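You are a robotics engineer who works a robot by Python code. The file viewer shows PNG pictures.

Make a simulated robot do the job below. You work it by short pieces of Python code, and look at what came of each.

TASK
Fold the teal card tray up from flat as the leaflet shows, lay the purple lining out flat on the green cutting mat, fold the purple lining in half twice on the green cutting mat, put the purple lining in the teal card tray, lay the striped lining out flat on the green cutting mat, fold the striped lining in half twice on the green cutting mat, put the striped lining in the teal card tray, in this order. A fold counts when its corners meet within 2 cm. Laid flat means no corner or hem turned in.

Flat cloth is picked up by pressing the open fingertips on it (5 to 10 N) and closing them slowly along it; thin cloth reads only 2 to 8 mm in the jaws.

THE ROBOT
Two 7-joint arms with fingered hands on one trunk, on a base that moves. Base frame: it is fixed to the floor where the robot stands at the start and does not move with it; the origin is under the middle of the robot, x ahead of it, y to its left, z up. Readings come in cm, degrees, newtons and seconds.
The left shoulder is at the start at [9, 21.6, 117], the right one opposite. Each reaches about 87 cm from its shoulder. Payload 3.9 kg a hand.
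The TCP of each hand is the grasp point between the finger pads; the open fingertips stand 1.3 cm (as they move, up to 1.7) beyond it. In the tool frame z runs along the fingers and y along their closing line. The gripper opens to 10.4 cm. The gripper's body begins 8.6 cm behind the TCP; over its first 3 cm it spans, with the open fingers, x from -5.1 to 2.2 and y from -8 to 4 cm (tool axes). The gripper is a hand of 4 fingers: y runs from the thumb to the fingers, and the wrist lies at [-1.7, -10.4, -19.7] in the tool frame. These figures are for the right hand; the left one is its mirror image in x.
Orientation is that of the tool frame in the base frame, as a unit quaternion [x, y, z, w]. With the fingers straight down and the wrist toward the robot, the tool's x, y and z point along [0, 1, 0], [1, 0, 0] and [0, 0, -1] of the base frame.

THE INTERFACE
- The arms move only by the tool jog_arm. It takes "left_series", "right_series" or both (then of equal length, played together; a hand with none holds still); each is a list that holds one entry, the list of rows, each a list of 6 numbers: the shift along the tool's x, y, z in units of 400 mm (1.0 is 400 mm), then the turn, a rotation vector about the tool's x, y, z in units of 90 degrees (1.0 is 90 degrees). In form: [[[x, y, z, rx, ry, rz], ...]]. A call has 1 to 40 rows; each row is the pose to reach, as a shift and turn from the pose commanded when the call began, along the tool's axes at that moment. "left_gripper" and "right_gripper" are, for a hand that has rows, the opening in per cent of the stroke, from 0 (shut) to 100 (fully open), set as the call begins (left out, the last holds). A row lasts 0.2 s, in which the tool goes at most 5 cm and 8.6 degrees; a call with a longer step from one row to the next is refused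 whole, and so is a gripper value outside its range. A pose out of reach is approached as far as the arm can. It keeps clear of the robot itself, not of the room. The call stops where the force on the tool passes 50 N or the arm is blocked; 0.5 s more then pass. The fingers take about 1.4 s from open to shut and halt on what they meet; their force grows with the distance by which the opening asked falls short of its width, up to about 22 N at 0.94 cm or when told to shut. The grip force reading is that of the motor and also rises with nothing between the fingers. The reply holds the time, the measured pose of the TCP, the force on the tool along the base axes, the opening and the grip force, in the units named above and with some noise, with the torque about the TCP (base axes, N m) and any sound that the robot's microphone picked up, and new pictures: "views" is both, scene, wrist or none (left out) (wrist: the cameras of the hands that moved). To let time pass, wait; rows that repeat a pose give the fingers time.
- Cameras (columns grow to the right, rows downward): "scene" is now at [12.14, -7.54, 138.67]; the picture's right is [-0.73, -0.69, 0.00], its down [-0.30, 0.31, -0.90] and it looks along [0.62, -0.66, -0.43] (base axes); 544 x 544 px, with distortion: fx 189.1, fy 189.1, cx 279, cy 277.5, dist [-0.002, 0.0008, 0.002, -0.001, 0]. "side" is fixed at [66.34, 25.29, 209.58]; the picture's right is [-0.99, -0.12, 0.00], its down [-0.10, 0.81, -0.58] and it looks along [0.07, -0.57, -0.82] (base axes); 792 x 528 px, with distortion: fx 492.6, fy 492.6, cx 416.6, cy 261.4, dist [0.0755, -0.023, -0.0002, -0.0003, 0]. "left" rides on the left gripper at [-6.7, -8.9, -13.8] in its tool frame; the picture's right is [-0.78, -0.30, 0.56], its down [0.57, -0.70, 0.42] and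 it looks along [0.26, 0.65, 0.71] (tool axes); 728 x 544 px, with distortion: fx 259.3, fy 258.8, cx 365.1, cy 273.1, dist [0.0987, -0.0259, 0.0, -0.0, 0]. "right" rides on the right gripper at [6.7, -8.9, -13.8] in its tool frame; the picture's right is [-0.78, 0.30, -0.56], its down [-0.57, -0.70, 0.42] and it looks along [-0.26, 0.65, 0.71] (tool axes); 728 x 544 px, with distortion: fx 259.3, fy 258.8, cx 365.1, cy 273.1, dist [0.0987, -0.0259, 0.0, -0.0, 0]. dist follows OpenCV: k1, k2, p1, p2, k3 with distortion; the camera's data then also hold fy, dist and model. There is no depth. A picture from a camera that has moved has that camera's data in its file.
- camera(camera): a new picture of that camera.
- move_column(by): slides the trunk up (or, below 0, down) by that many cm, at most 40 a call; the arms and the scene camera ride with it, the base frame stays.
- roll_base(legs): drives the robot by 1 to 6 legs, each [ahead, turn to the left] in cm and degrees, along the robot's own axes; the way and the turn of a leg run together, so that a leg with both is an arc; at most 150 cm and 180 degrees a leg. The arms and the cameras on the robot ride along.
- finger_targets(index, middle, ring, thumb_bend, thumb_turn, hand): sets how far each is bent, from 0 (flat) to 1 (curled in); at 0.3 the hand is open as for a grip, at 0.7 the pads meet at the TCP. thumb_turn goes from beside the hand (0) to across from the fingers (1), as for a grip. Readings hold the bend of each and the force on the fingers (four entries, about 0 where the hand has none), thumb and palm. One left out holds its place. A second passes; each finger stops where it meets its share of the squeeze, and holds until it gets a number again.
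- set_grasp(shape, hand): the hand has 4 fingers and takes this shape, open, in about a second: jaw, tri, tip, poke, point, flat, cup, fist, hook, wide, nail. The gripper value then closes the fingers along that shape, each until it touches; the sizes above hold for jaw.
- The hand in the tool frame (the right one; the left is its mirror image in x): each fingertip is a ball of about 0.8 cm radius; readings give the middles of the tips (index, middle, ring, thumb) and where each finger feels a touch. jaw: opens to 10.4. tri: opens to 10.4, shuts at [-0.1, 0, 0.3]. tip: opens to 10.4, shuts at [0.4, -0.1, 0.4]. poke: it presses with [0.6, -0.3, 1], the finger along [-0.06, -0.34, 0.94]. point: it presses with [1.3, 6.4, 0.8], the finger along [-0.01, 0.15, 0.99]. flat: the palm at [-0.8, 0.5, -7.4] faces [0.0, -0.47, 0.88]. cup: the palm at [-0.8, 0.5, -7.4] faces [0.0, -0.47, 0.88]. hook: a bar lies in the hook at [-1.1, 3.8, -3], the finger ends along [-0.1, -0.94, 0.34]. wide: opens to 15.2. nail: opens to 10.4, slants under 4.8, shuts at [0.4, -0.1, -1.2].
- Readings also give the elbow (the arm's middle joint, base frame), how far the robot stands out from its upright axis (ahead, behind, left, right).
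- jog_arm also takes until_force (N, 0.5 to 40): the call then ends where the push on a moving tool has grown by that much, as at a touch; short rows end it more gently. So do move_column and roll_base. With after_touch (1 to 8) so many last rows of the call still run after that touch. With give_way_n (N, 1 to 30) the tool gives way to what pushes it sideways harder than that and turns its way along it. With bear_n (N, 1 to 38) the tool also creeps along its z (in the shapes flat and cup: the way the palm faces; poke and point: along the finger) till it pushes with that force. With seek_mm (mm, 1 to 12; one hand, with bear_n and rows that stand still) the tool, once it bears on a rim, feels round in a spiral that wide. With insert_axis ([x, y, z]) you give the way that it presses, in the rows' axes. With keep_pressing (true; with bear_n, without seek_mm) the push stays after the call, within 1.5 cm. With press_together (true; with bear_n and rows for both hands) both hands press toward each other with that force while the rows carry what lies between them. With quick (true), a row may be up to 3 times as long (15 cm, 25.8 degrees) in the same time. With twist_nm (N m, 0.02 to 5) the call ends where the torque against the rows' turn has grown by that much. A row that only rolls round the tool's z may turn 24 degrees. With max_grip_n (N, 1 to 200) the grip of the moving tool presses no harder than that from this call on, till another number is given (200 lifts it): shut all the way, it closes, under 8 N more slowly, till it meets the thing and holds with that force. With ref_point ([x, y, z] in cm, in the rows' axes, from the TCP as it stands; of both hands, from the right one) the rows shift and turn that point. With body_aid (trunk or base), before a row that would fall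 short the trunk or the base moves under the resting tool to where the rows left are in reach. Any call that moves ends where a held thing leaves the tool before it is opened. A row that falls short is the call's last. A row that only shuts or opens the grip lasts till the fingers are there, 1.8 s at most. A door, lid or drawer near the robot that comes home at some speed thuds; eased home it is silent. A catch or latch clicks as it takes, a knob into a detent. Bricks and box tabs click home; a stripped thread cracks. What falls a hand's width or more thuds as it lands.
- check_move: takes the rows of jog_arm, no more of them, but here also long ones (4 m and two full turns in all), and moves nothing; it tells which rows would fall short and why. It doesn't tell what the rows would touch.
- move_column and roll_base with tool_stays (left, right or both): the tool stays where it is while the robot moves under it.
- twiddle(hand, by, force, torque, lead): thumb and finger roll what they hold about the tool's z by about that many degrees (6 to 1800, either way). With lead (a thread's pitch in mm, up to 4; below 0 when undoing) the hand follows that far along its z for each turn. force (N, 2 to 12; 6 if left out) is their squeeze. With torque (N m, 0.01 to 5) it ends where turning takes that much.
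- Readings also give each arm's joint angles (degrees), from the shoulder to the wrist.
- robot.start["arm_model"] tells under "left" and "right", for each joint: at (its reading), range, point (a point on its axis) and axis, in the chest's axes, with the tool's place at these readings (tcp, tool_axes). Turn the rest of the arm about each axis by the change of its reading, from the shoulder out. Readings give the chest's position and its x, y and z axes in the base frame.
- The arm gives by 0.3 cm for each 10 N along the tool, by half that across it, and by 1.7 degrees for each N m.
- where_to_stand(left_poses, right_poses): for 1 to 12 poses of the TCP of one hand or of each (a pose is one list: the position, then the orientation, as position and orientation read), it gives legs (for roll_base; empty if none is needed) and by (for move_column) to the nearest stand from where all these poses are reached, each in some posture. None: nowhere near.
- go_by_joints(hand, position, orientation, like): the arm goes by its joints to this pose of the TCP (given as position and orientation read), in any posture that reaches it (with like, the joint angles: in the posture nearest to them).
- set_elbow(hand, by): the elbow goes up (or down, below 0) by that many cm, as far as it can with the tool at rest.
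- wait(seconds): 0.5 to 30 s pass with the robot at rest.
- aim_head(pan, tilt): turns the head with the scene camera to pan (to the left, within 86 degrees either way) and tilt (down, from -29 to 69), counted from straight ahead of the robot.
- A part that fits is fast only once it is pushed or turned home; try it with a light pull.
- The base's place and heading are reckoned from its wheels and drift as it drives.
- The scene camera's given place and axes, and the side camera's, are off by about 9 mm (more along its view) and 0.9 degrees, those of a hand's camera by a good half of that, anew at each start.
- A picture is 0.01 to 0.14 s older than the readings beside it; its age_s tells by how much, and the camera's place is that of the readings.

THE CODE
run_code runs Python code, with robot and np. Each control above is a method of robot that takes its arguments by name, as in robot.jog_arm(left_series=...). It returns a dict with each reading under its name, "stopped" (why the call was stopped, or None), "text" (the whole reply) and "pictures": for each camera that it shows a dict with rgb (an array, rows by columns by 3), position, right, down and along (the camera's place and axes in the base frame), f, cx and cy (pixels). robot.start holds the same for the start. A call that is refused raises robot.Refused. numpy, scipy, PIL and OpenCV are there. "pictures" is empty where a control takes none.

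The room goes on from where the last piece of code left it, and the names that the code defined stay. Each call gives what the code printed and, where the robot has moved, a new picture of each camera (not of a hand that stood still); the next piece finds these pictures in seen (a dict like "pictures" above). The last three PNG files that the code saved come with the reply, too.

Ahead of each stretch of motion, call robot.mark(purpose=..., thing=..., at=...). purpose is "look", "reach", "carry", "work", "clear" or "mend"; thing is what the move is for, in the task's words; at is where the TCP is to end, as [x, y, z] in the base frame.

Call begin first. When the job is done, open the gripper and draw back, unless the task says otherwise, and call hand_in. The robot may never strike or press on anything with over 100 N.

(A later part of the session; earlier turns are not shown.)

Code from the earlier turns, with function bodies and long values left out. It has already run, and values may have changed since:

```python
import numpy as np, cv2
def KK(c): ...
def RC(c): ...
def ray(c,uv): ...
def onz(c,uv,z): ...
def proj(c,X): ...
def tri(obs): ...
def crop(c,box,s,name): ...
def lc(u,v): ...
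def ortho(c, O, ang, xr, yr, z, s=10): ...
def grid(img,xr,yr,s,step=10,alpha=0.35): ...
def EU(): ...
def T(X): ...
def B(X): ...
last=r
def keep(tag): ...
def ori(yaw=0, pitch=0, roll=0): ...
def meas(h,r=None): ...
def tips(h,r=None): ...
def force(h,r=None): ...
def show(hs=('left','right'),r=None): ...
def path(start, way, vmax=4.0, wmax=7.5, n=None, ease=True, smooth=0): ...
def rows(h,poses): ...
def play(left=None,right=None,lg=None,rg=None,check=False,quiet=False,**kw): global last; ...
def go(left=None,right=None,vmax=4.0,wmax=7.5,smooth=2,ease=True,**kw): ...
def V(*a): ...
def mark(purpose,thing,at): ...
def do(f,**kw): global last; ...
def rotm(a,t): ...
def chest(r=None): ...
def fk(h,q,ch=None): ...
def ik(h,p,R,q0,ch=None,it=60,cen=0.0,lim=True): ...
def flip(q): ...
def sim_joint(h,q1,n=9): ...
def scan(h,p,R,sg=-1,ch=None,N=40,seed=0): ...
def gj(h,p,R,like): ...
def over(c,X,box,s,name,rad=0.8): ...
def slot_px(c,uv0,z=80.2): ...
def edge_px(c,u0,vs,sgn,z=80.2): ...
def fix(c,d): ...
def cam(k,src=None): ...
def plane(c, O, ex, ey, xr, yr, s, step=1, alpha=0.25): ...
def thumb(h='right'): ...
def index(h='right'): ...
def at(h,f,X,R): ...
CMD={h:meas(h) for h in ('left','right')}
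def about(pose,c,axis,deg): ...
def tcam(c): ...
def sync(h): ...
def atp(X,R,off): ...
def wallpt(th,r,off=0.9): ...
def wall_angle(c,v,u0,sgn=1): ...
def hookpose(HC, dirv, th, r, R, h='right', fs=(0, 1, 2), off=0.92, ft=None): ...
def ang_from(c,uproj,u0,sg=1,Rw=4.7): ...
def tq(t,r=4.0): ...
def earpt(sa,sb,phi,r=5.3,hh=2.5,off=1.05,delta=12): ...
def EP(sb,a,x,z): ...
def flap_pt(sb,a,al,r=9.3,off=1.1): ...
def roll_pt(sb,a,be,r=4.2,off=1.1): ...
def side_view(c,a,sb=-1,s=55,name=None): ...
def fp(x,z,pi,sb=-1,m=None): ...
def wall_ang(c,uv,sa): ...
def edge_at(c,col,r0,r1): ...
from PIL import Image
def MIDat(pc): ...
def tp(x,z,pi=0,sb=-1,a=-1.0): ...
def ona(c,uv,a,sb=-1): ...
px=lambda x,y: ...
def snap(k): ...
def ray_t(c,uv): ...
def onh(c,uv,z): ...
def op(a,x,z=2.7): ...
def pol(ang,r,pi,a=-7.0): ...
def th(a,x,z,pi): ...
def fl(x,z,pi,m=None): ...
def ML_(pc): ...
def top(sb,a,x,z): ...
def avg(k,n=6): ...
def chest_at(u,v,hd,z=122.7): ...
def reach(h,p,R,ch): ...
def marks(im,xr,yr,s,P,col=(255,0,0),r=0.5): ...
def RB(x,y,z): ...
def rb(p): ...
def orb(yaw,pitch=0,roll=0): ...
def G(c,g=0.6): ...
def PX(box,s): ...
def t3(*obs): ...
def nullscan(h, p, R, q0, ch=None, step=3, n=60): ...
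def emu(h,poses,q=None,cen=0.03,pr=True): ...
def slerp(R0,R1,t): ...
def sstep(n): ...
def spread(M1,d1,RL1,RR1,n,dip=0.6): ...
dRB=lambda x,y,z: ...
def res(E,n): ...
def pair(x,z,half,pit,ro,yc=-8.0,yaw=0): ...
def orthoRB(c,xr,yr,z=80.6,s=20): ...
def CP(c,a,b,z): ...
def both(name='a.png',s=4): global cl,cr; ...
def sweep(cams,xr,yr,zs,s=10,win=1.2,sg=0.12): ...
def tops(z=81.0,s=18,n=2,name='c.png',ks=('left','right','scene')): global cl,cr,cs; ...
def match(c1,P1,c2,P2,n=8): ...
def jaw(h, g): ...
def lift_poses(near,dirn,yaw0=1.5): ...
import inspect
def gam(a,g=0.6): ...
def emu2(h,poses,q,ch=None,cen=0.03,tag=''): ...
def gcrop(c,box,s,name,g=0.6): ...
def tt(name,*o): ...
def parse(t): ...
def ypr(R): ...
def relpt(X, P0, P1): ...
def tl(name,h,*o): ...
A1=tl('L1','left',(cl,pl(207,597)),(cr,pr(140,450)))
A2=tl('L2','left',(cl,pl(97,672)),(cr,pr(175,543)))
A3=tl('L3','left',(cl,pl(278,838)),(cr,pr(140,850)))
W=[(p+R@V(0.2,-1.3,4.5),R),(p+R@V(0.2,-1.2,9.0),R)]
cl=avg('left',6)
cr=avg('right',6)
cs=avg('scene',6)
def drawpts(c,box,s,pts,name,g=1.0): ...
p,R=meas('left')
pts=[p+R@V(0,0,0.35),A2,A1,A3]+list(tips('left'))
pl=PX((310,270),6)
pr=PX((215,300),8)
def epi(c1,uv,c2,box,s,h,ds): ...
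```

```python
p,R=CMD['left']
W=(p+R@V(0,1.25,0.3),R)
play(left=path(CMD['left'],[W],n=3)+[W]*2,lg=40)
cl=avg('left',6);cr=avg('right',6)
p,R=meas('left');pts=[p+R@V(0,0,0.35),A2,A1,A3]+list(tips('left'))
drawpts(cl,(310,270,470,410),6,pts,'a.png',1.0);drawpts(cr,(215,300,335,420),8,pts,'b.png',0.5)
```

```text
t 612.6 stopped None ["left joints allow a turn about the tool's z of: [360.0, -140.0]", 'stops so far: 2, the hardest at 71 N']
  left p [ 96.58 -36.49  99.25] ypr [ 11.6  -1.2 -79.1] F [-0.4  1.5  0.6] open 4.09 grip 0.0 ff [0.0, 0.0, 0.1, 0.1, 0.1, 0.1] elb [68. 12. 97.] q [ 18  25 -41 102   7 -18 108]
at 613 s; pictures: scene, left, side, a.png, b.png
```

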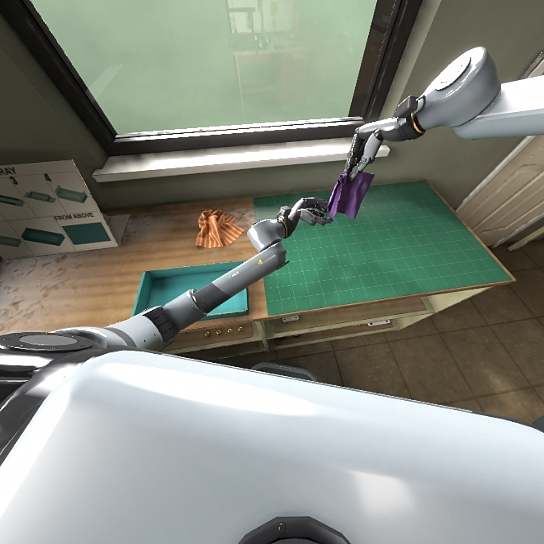

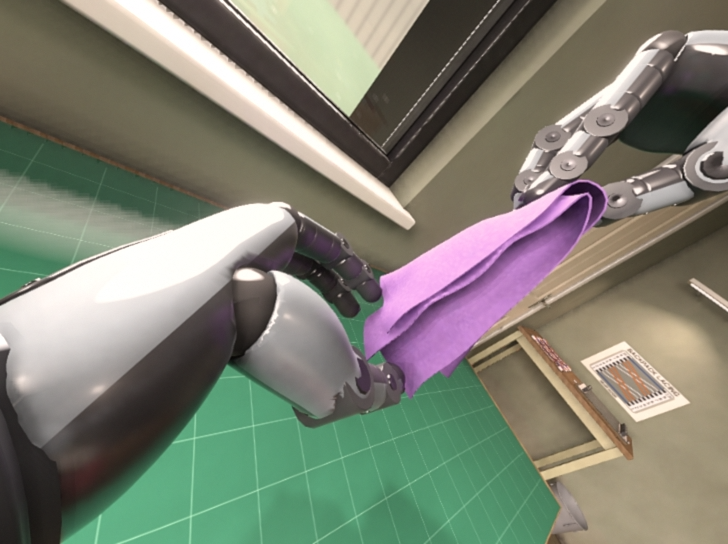

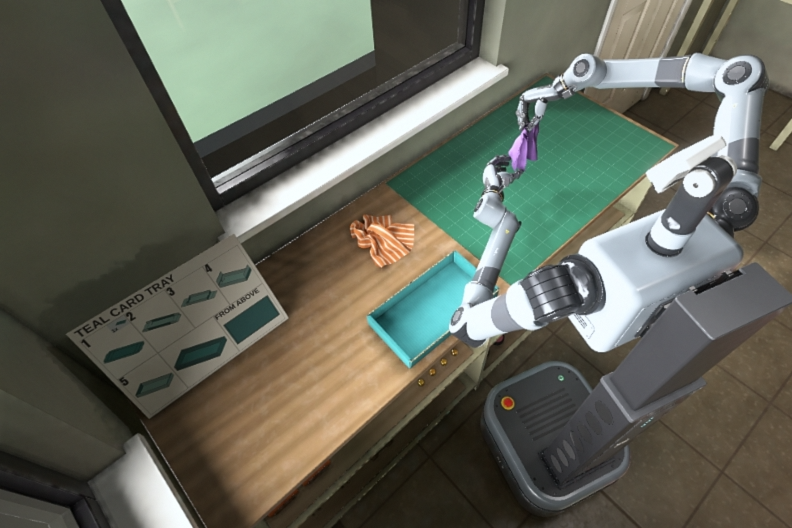

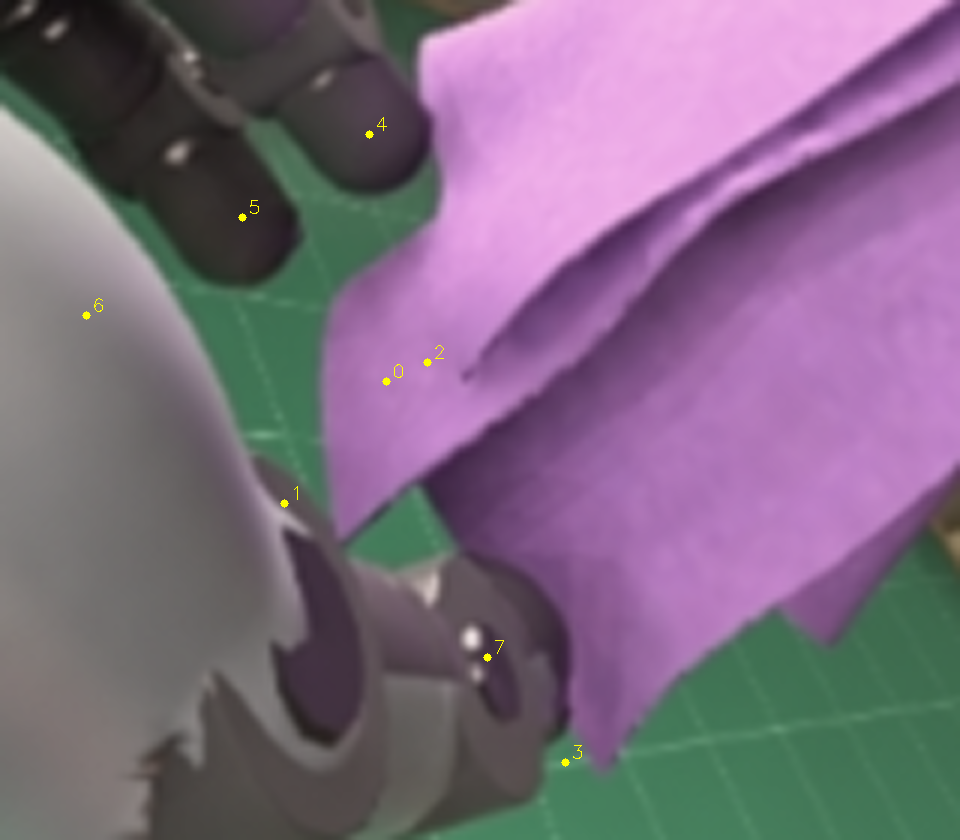

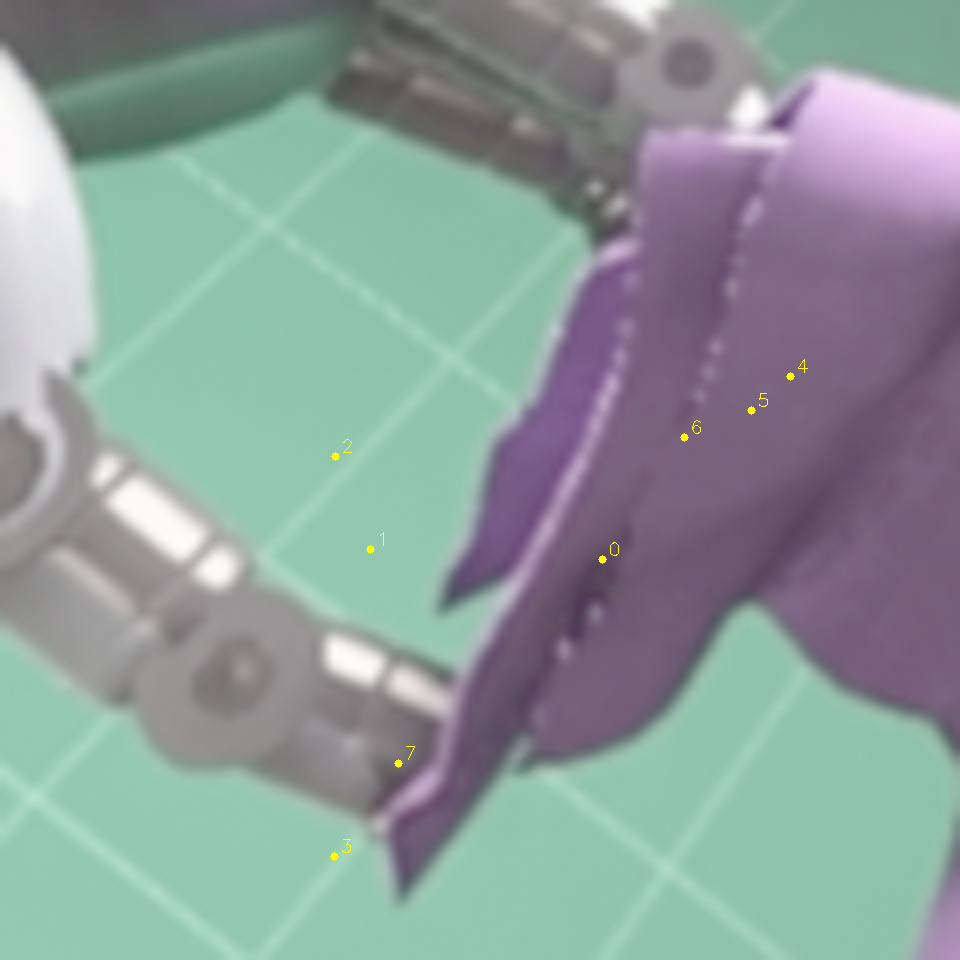

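```python
pl=PX((310,270),6);pr=PX((215,300),8)
tl('L2','left',(cl,pl(338,548)),(cr,pr(438,613)))
tl('L1','left',(cl,pl(465,380)),(cr,pr(495,445)))
p,R=CMD['left']
W=(p+R@V(0.0,0.0,0.9),R)
play(left=path(CMD['left'],[W],n=2)+[W]*10,lg=0,max_grip_n=7.5)
cl=avg('left',6);cr=avg('right',6);cs=avg('scene',4)
print(last['left_fingertips'])
gcrop(cl,(310,270,470,410),6,'a.png',1.0);gcrop(cr,(215,300,335,420),8,'b.png',0.5)
```

```text
L2 RB [59.2  -5.25 98.74] tool [ 0.65 -1.6  -0.52] [0.09 0.09]
L1 RB [ 59.88  -4.75 101.01] tool [-1.53 -0.89 -1.3 ] [0.45 0.45]
t 615.4 stopped None ["left joints allow a turn about the tool's z of: [360.0, -140.0]", 'stops so far: 2, the hardest at 71 N']
  left p [ 96.46 -37.37  99.12] ypr [ 11.7  -1.1 -79.2] F [ 0.3 -0.3  1. ] open 0.02 grip 7.5 ff [0.0, 0.0, 0.1, 0.0, 0.1, 0.1] elb [68. 11. 97.] q [ 18  23 -41 101   6 -19 108]
[[-0.73, 0.71, 0.52], [1.05, -0.01, 0.33], [2.86, 0.11, 0.0], [0.1, -0.74, 0.42]]
at 616 s; pictures: scene, left, side, a.png, b.png
```

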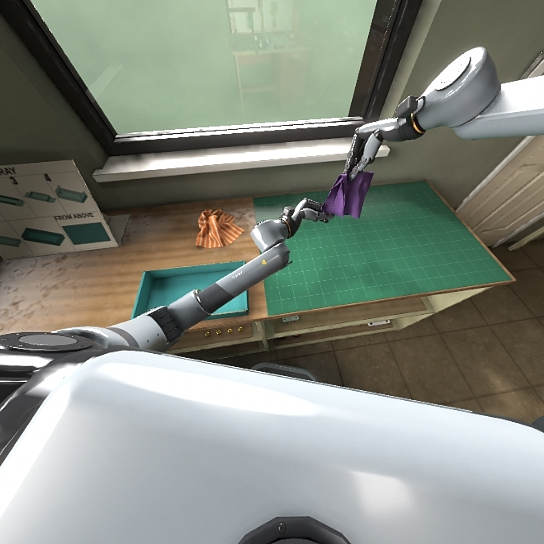

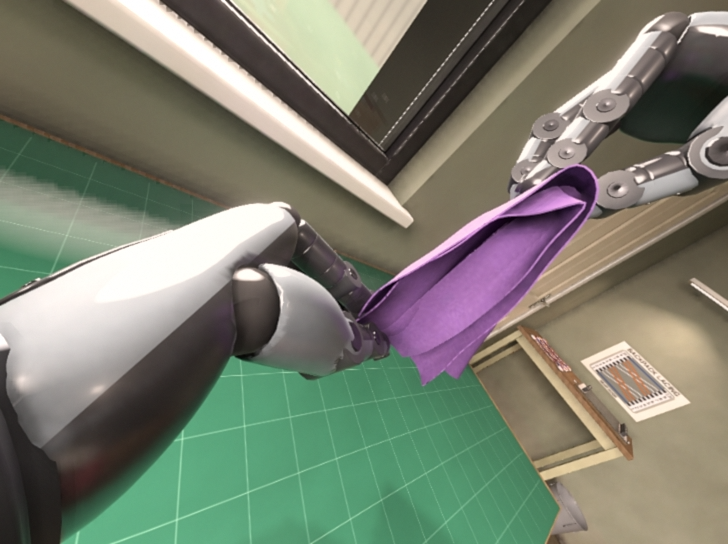

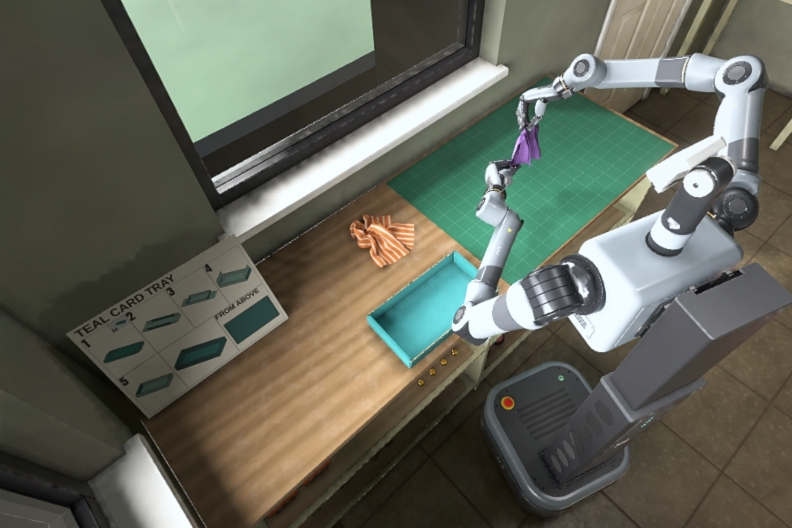

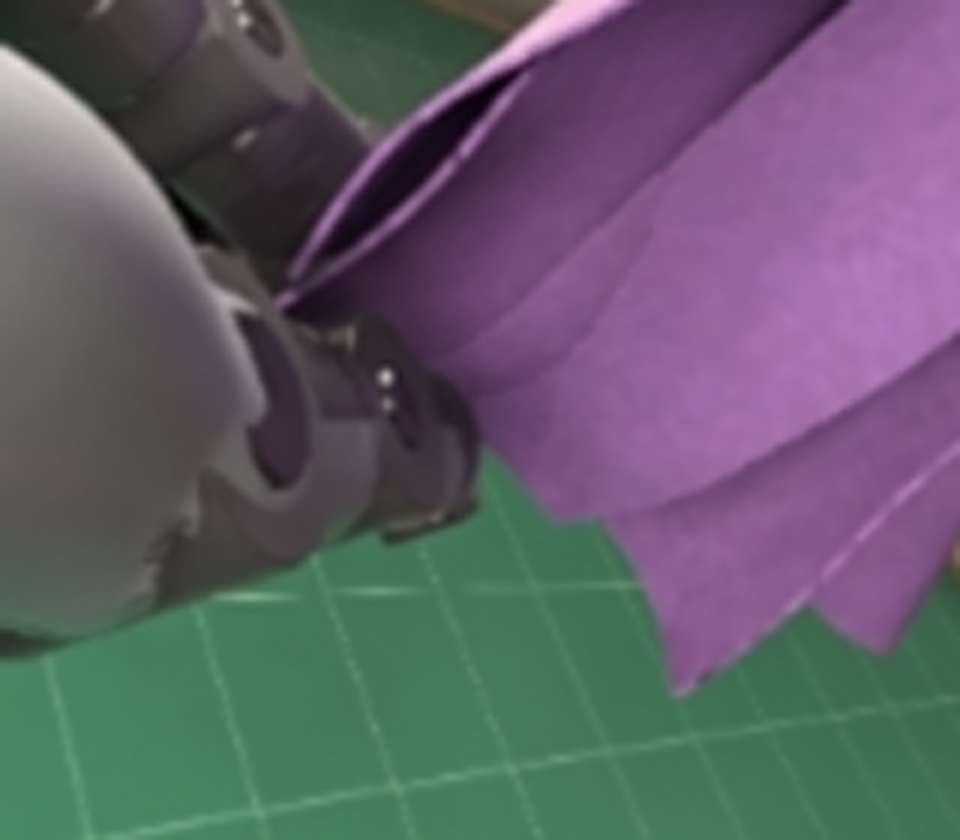

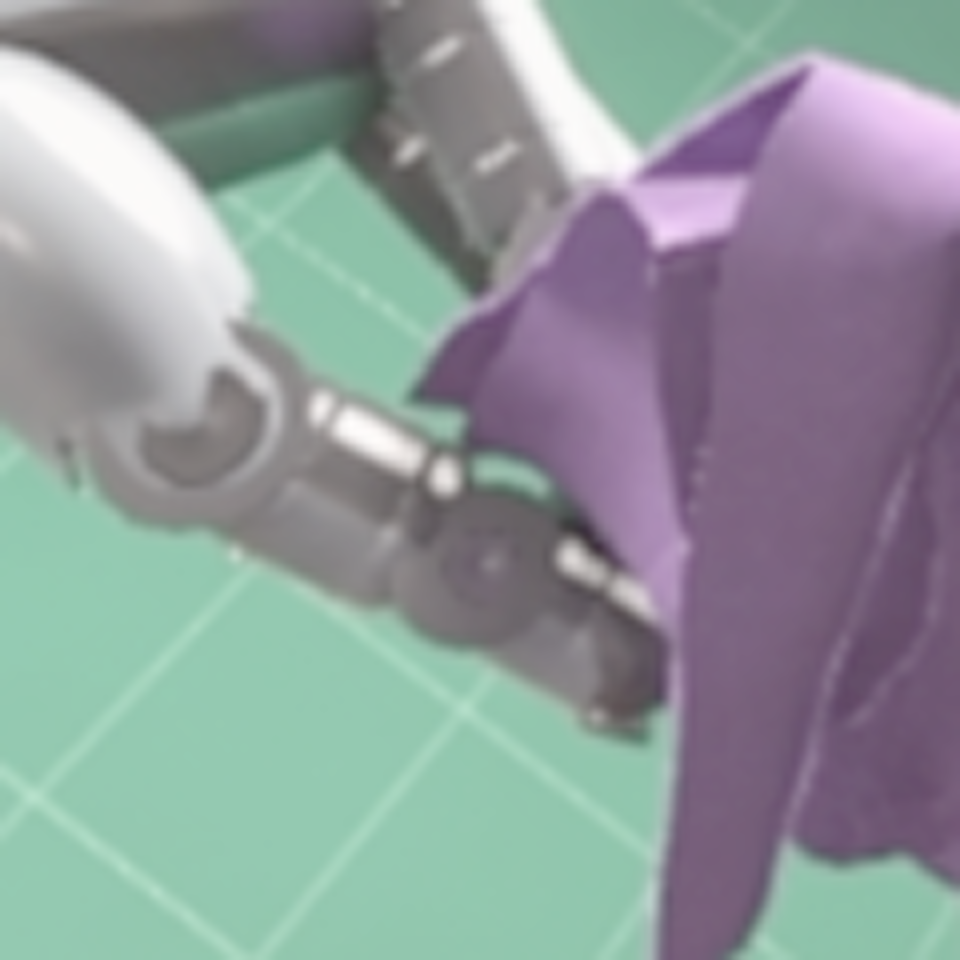

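```python
tl('L2','left',(cl,pl(275,303)),(cr,pr(468,455)))
tl('L1','left',(cl,pl(292,275)),(cr,pr(410,400)))
tl('L1b','left',(cl,pl(275,303)),(cr,pr(410,400)))
gcrop(cs,(290,160,385,230),11,'c.png',0.6);gcrop(cr,(215,290,470,480),4,'b.png',0.5);gcrop(cl,(330,150,620,400),3.6,'a.png',1.0)
```

```text
L2 RB [ 60.14  -4.17 100.08] tool [-0.49 -0.46 -2.53] [0.02 0.02]
L1 RB [ 59.7   -3.55 100.9 ] tool [-1.16 -0.79 -3.36] [0.13 0.13]
L1b RB [ 59.67  -3.53 100.67] tool [-0.92 -0.81 -3.34] [0.22 0.22]
at 616 s; pictures: c.png, b.png, a.png
```

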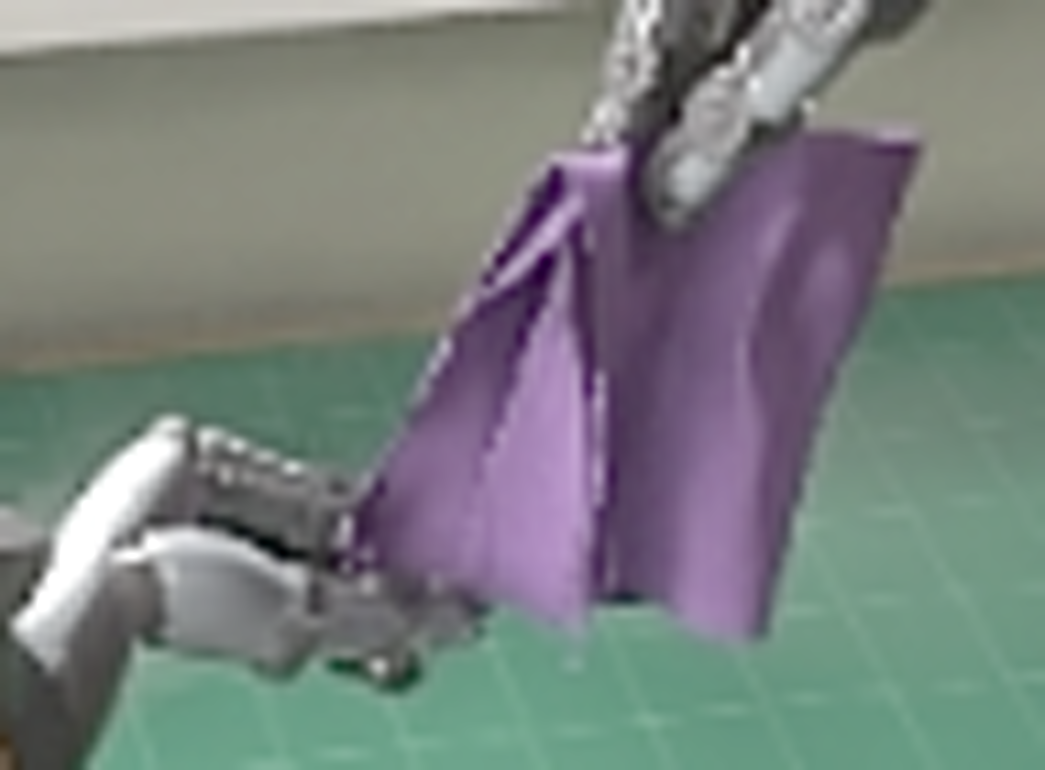

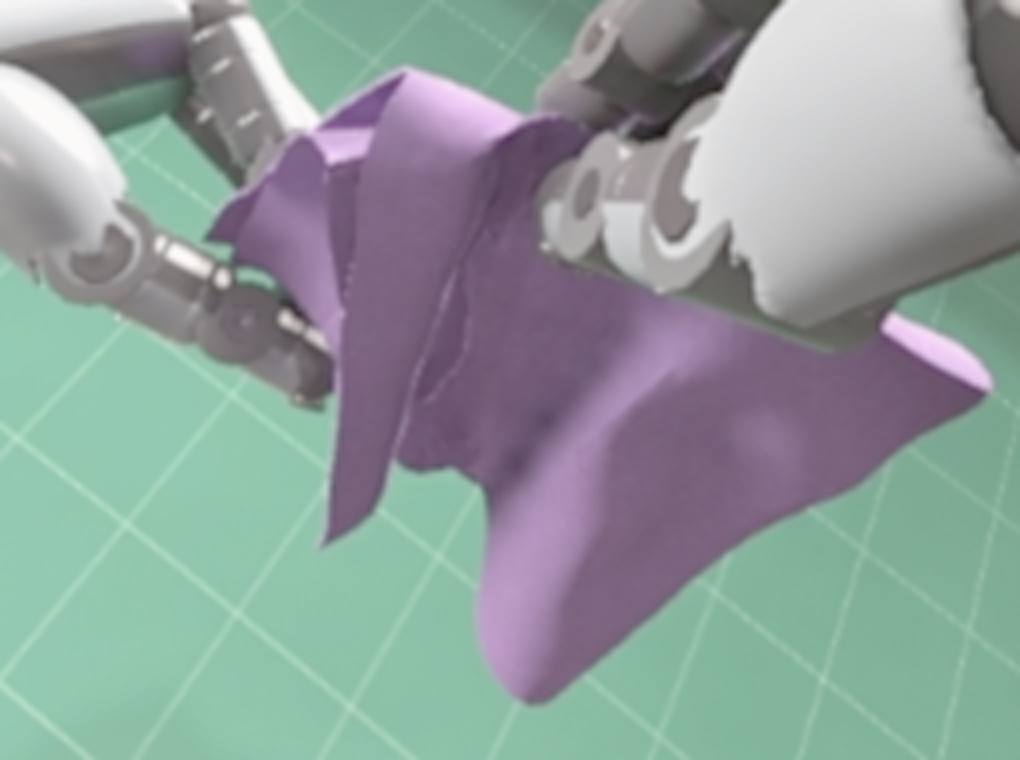

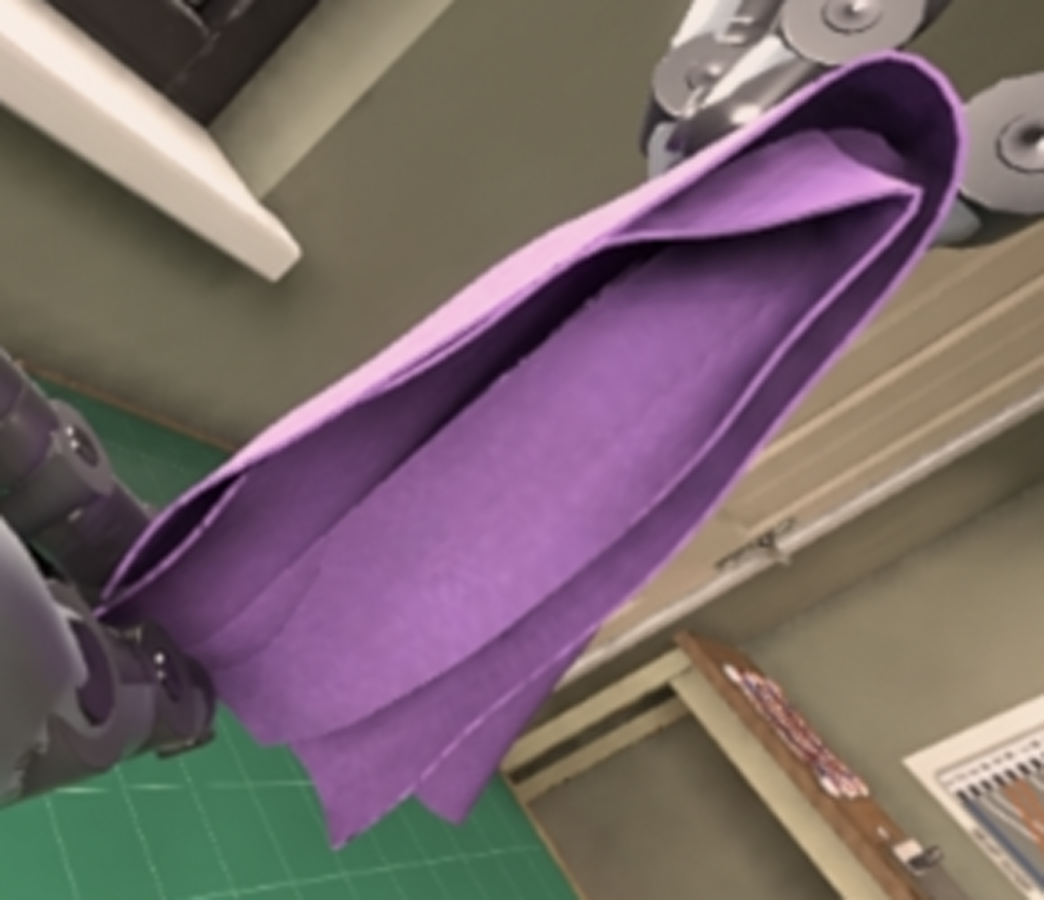

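```python
p,R=CMD['left']
W=(p+R@V(-1.2,0.8,-2.6),R)
mark('mend','purple lining',W[0])
play(left=[CMD['left']]*2+path(CMD['left'],[W],n=4),lg=0,max_grip_n=11)
cl=avg('left',6);cr=avg('right',6)
print(last['left_fingertips'])
gcrop(cr,(180,270,470,480),3.6,'b.png',0.5);gcrop(cl,(330,150,620,400),3.6,'a.png',1.0)
```

```text
t 617.2 stopped None ["left joints allow a turn about the tool's z of: [360.0, -130.0]", 'stops so far: 2, the hardest at 71 N']
  left p [ 97.5  -35.18 100.93] ypr [ 11.7  -1.1 -79.2] F [-0.6 -0.5 -0.3] open 0.02 grip 10.8 ff [0.1, 0.0, 0.1, 0.0, 0.1, 0.1] elb [69. 13. 98.] q [ 19  28 -40 104  10 -19 108]
[[-0.69, 0.58, 0.51], [1.05, -0.15, 0.25], [2.93, -0.07, 0.01], [0.18, -0.57, 0.37]]
at 618 s; pictures: scene, left, side, b.png, a.png
```

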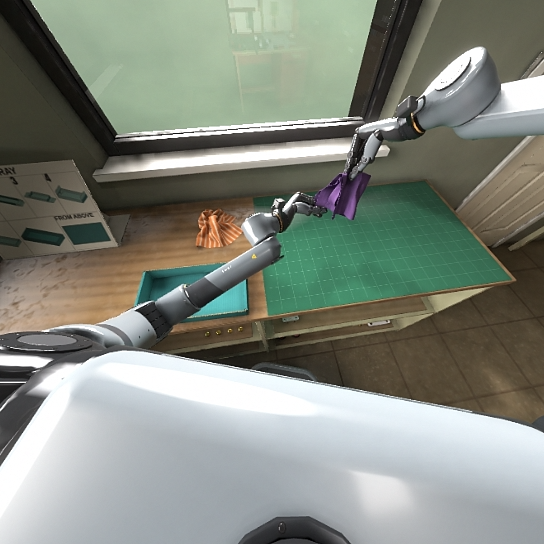

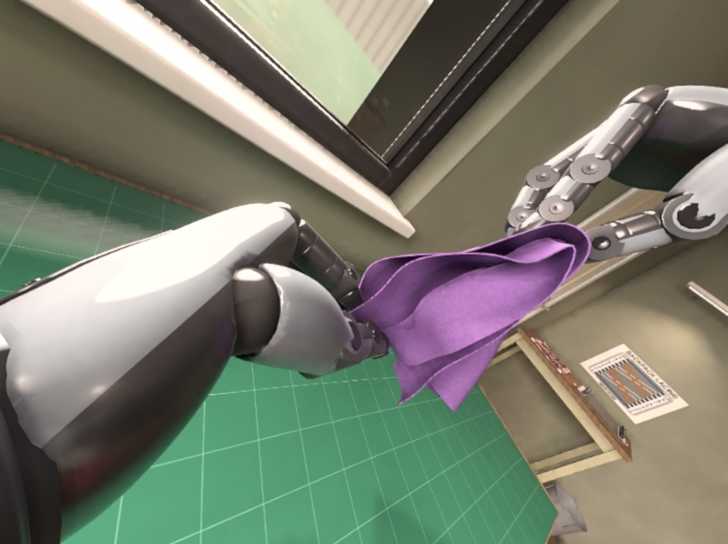

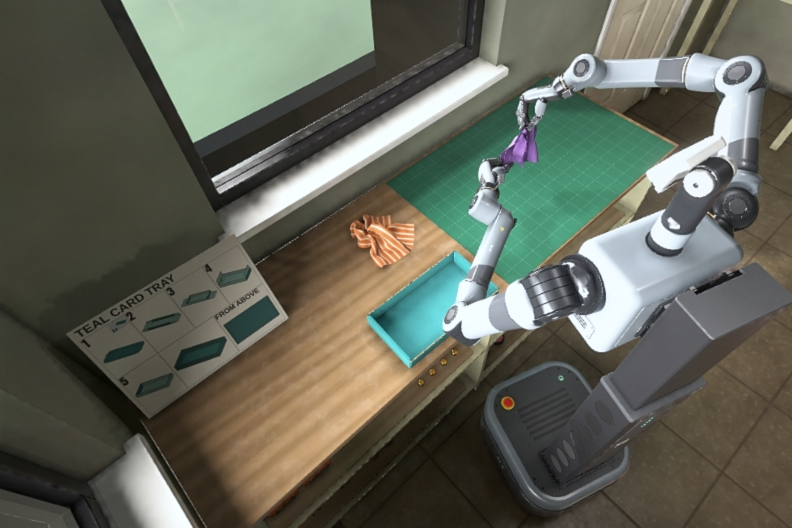

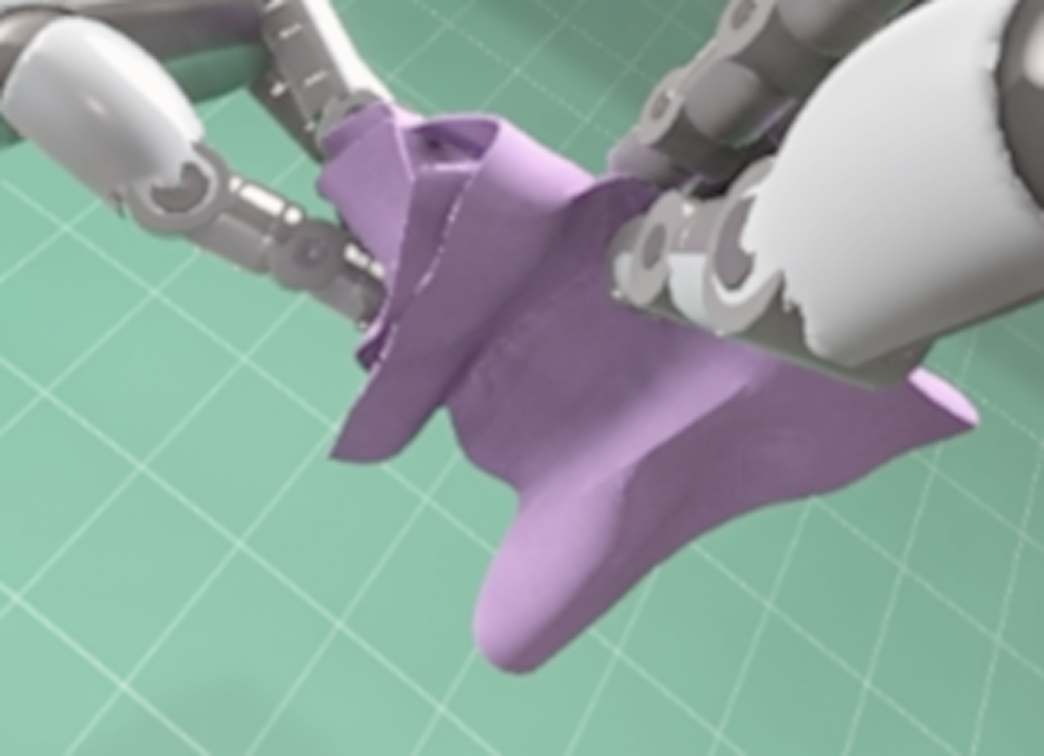

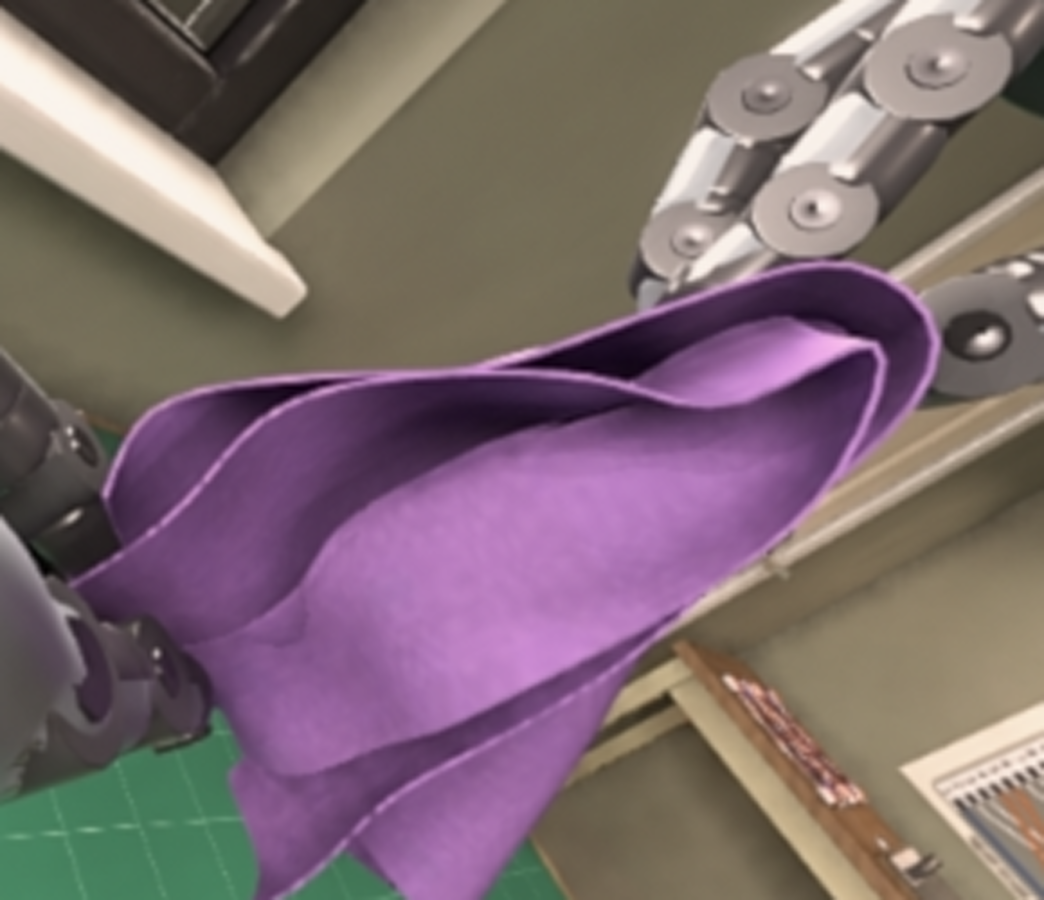

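```python
LH=(RB(60,1,120),orb(0,5,-65))
RH=(RB(58,-19,106),orb(15,3,70))
p,R=CMD['right']
n=20
Rp=[(p,R)]*2+path(CMD['right'],[(RB(64,-13,114),orb(28,1,28)),(RB(61,-19,111),orb(22,2,48)),RH],n=n,smooth=2)
Lp=[CMD['left']]*7+path(CMD['left'],[LH],n=n-5)
emu2('right',Rp,last['right_joint angles']);emu2('left',Lp,last['left_joint angles'])
c=play(left=Lp,right=Rp,check=True)
if c['text'].startswith('every'):
    mark('mend','purple lining',LH[0])
    play(left=Lp,right=Rp,rg=42)
    robot.wait(seconds=0.6)
    cl=avg('left',4);cr=avg('right',4);cs=avg('scene',4)
    Image.fromarray(np.hstack([gam(cl['rgb'],0.8),gam(cr['rgb'],0.8)])).save('a.png')
    gcrop(cs,(260,90,400,270),5.5,'c.png',0.6)
```

```text
right end [ 68.  83. -98.  95.  23.  44. 128.] maxstep 3 err 0.0 margin 16 elb [ 46. -65. 125.]
 left end [ 42.  56. -31. 121.  59. -39.  88.] maxstep 4 err 0.0 margin 23 elb [ 79.  20. 112.]
every row is in reach
left fingertips at the last pose, as now bent (base frame): [[55.3, -87.2, 120.3], [55.7, -86.1, 118.7], [56.7, -85.8, 117.2], [55.0, -85.9, 119.5]]
right fingertips at the last pose, as now bent (base frame): [[38.0, -94.2, 106.6], [37.8, -94.6, 104.8], [36.9, -95.2, 103.3], [36.7, -93.3, 105.7]]
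t 623.7 stopped None ["left joints allow a turn about the tool's z of: [360.0, -150.0]", "right joints allow a turn about the tool's z of: [40.0, -90.0]", 'stops so far: 2, the hardest at 71 N']
  left p [ 98.03 -30.12 119.95] ypr [ -0.2   4.7 -65.1] F [-0.5  0.5 -0.4] open 0.02 grip 11.2 ff [0.0, 0.0, 0.0, 0.0, 0.0, 0.0] elb [ 80.  22. 120.] q [ 54  68 -48 121  57 -26 100]
  right p [ 89.35 -48.25 105.94] ypr [14.7  3.2 70.2] F [-0.1  0.3 -0.1] open 4.39 grip 0.0 ff [0.0, 0.1, 0.0, 0.1, 0.0, 0.0] elb [ 47. -64. 127.] q [  77   84 -109   97   30   44  123]
at 625 s; pictures: scene, right, left, side, a.png, c.png
```

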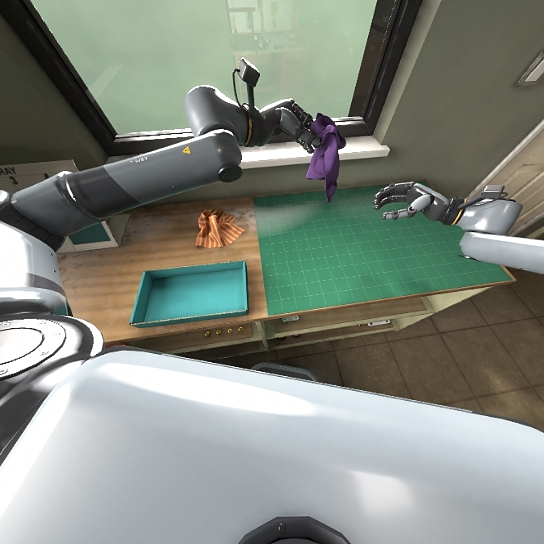

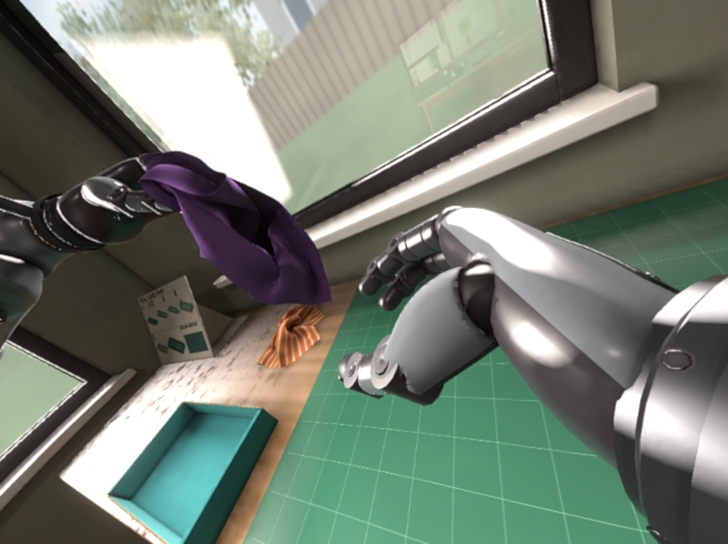

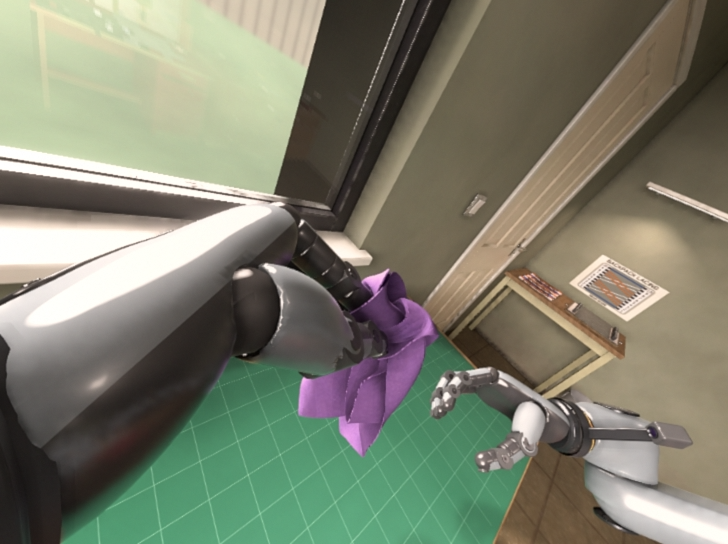

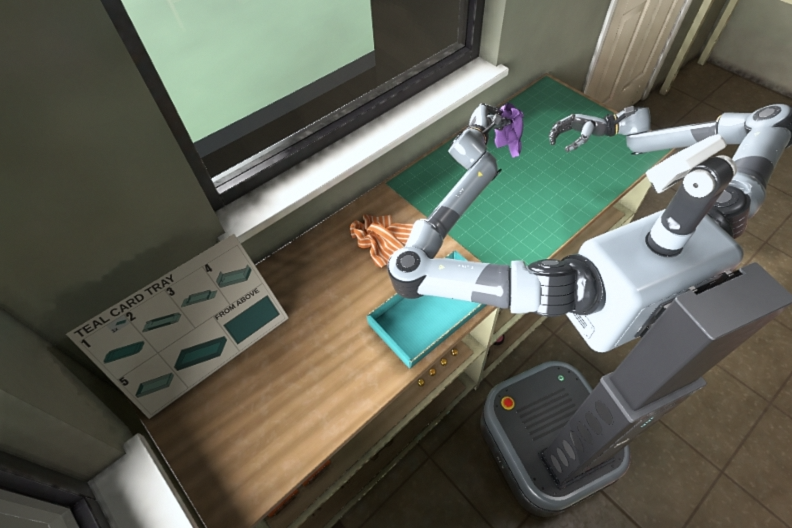

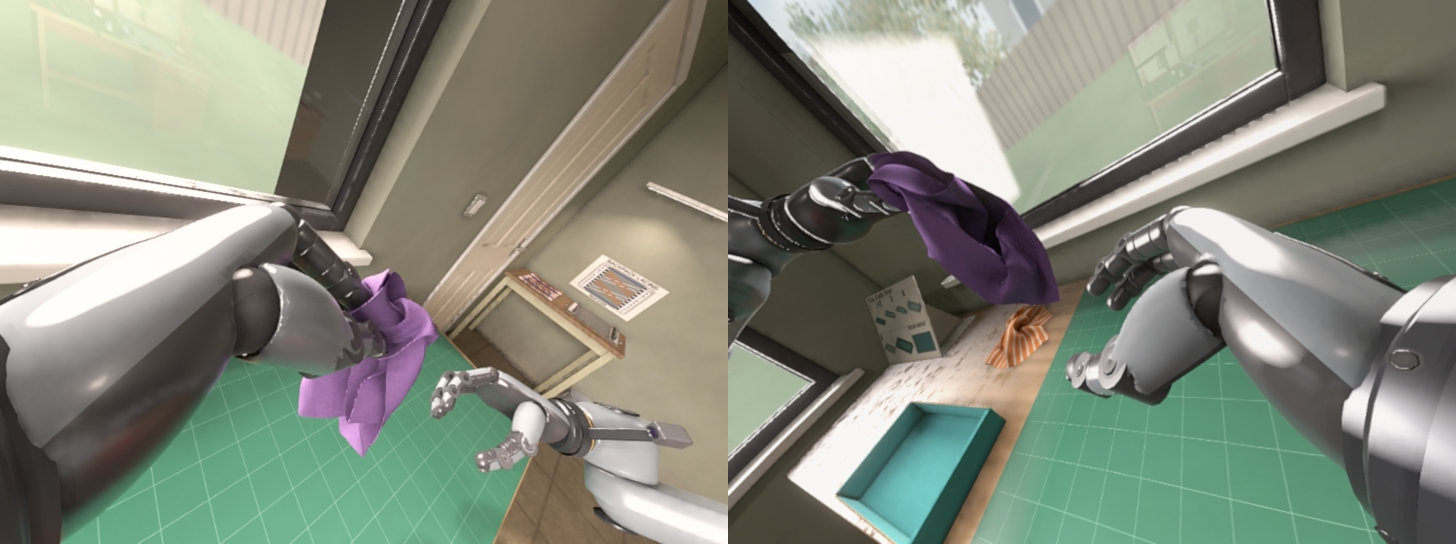

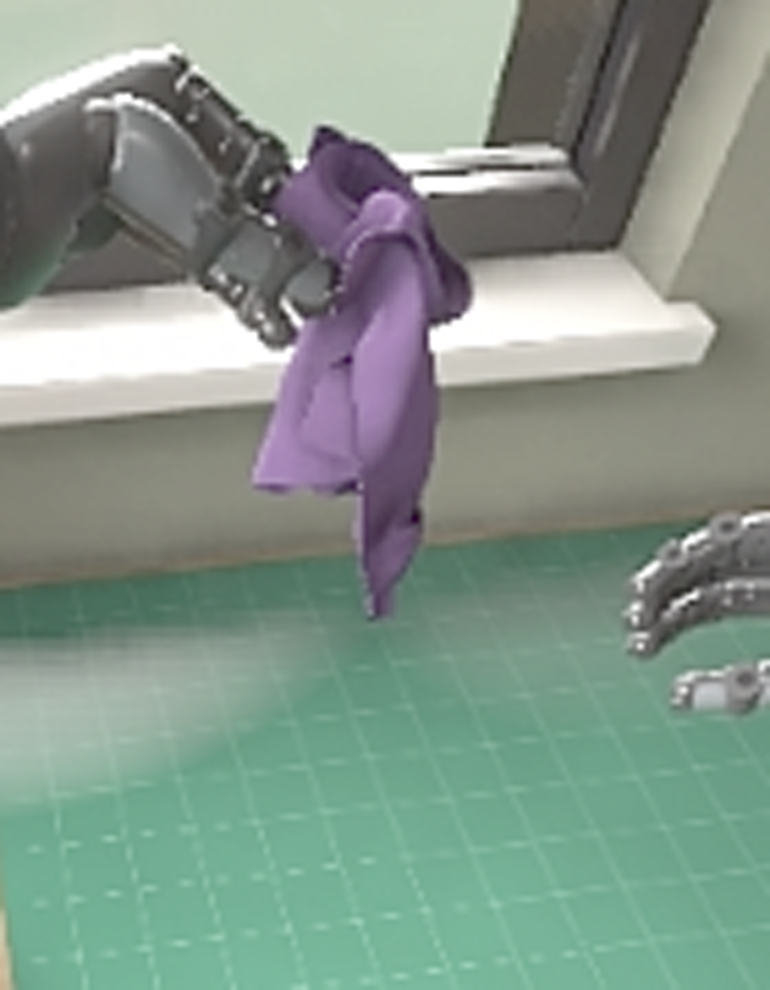

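```python
cl=avg('left',8);cr=avg('right',8);cs=avg('scene',8);sd=avg('side',6)
gcrop(cl,(285,260,455,465),5.5,'a.png',1.0);gcrop(cr,(125,140,345,320),5.5,'b.png',0.45)
Image.fromarray(np.hstack([gcrop(cs,(295,105,355,210),9,None,0.7),gcrop(sd,(478,95,538,165),13.5,None,1.0)])).save('c.png')
```

```text
at 625 s; pictures: a.png, b.png, c.png
```

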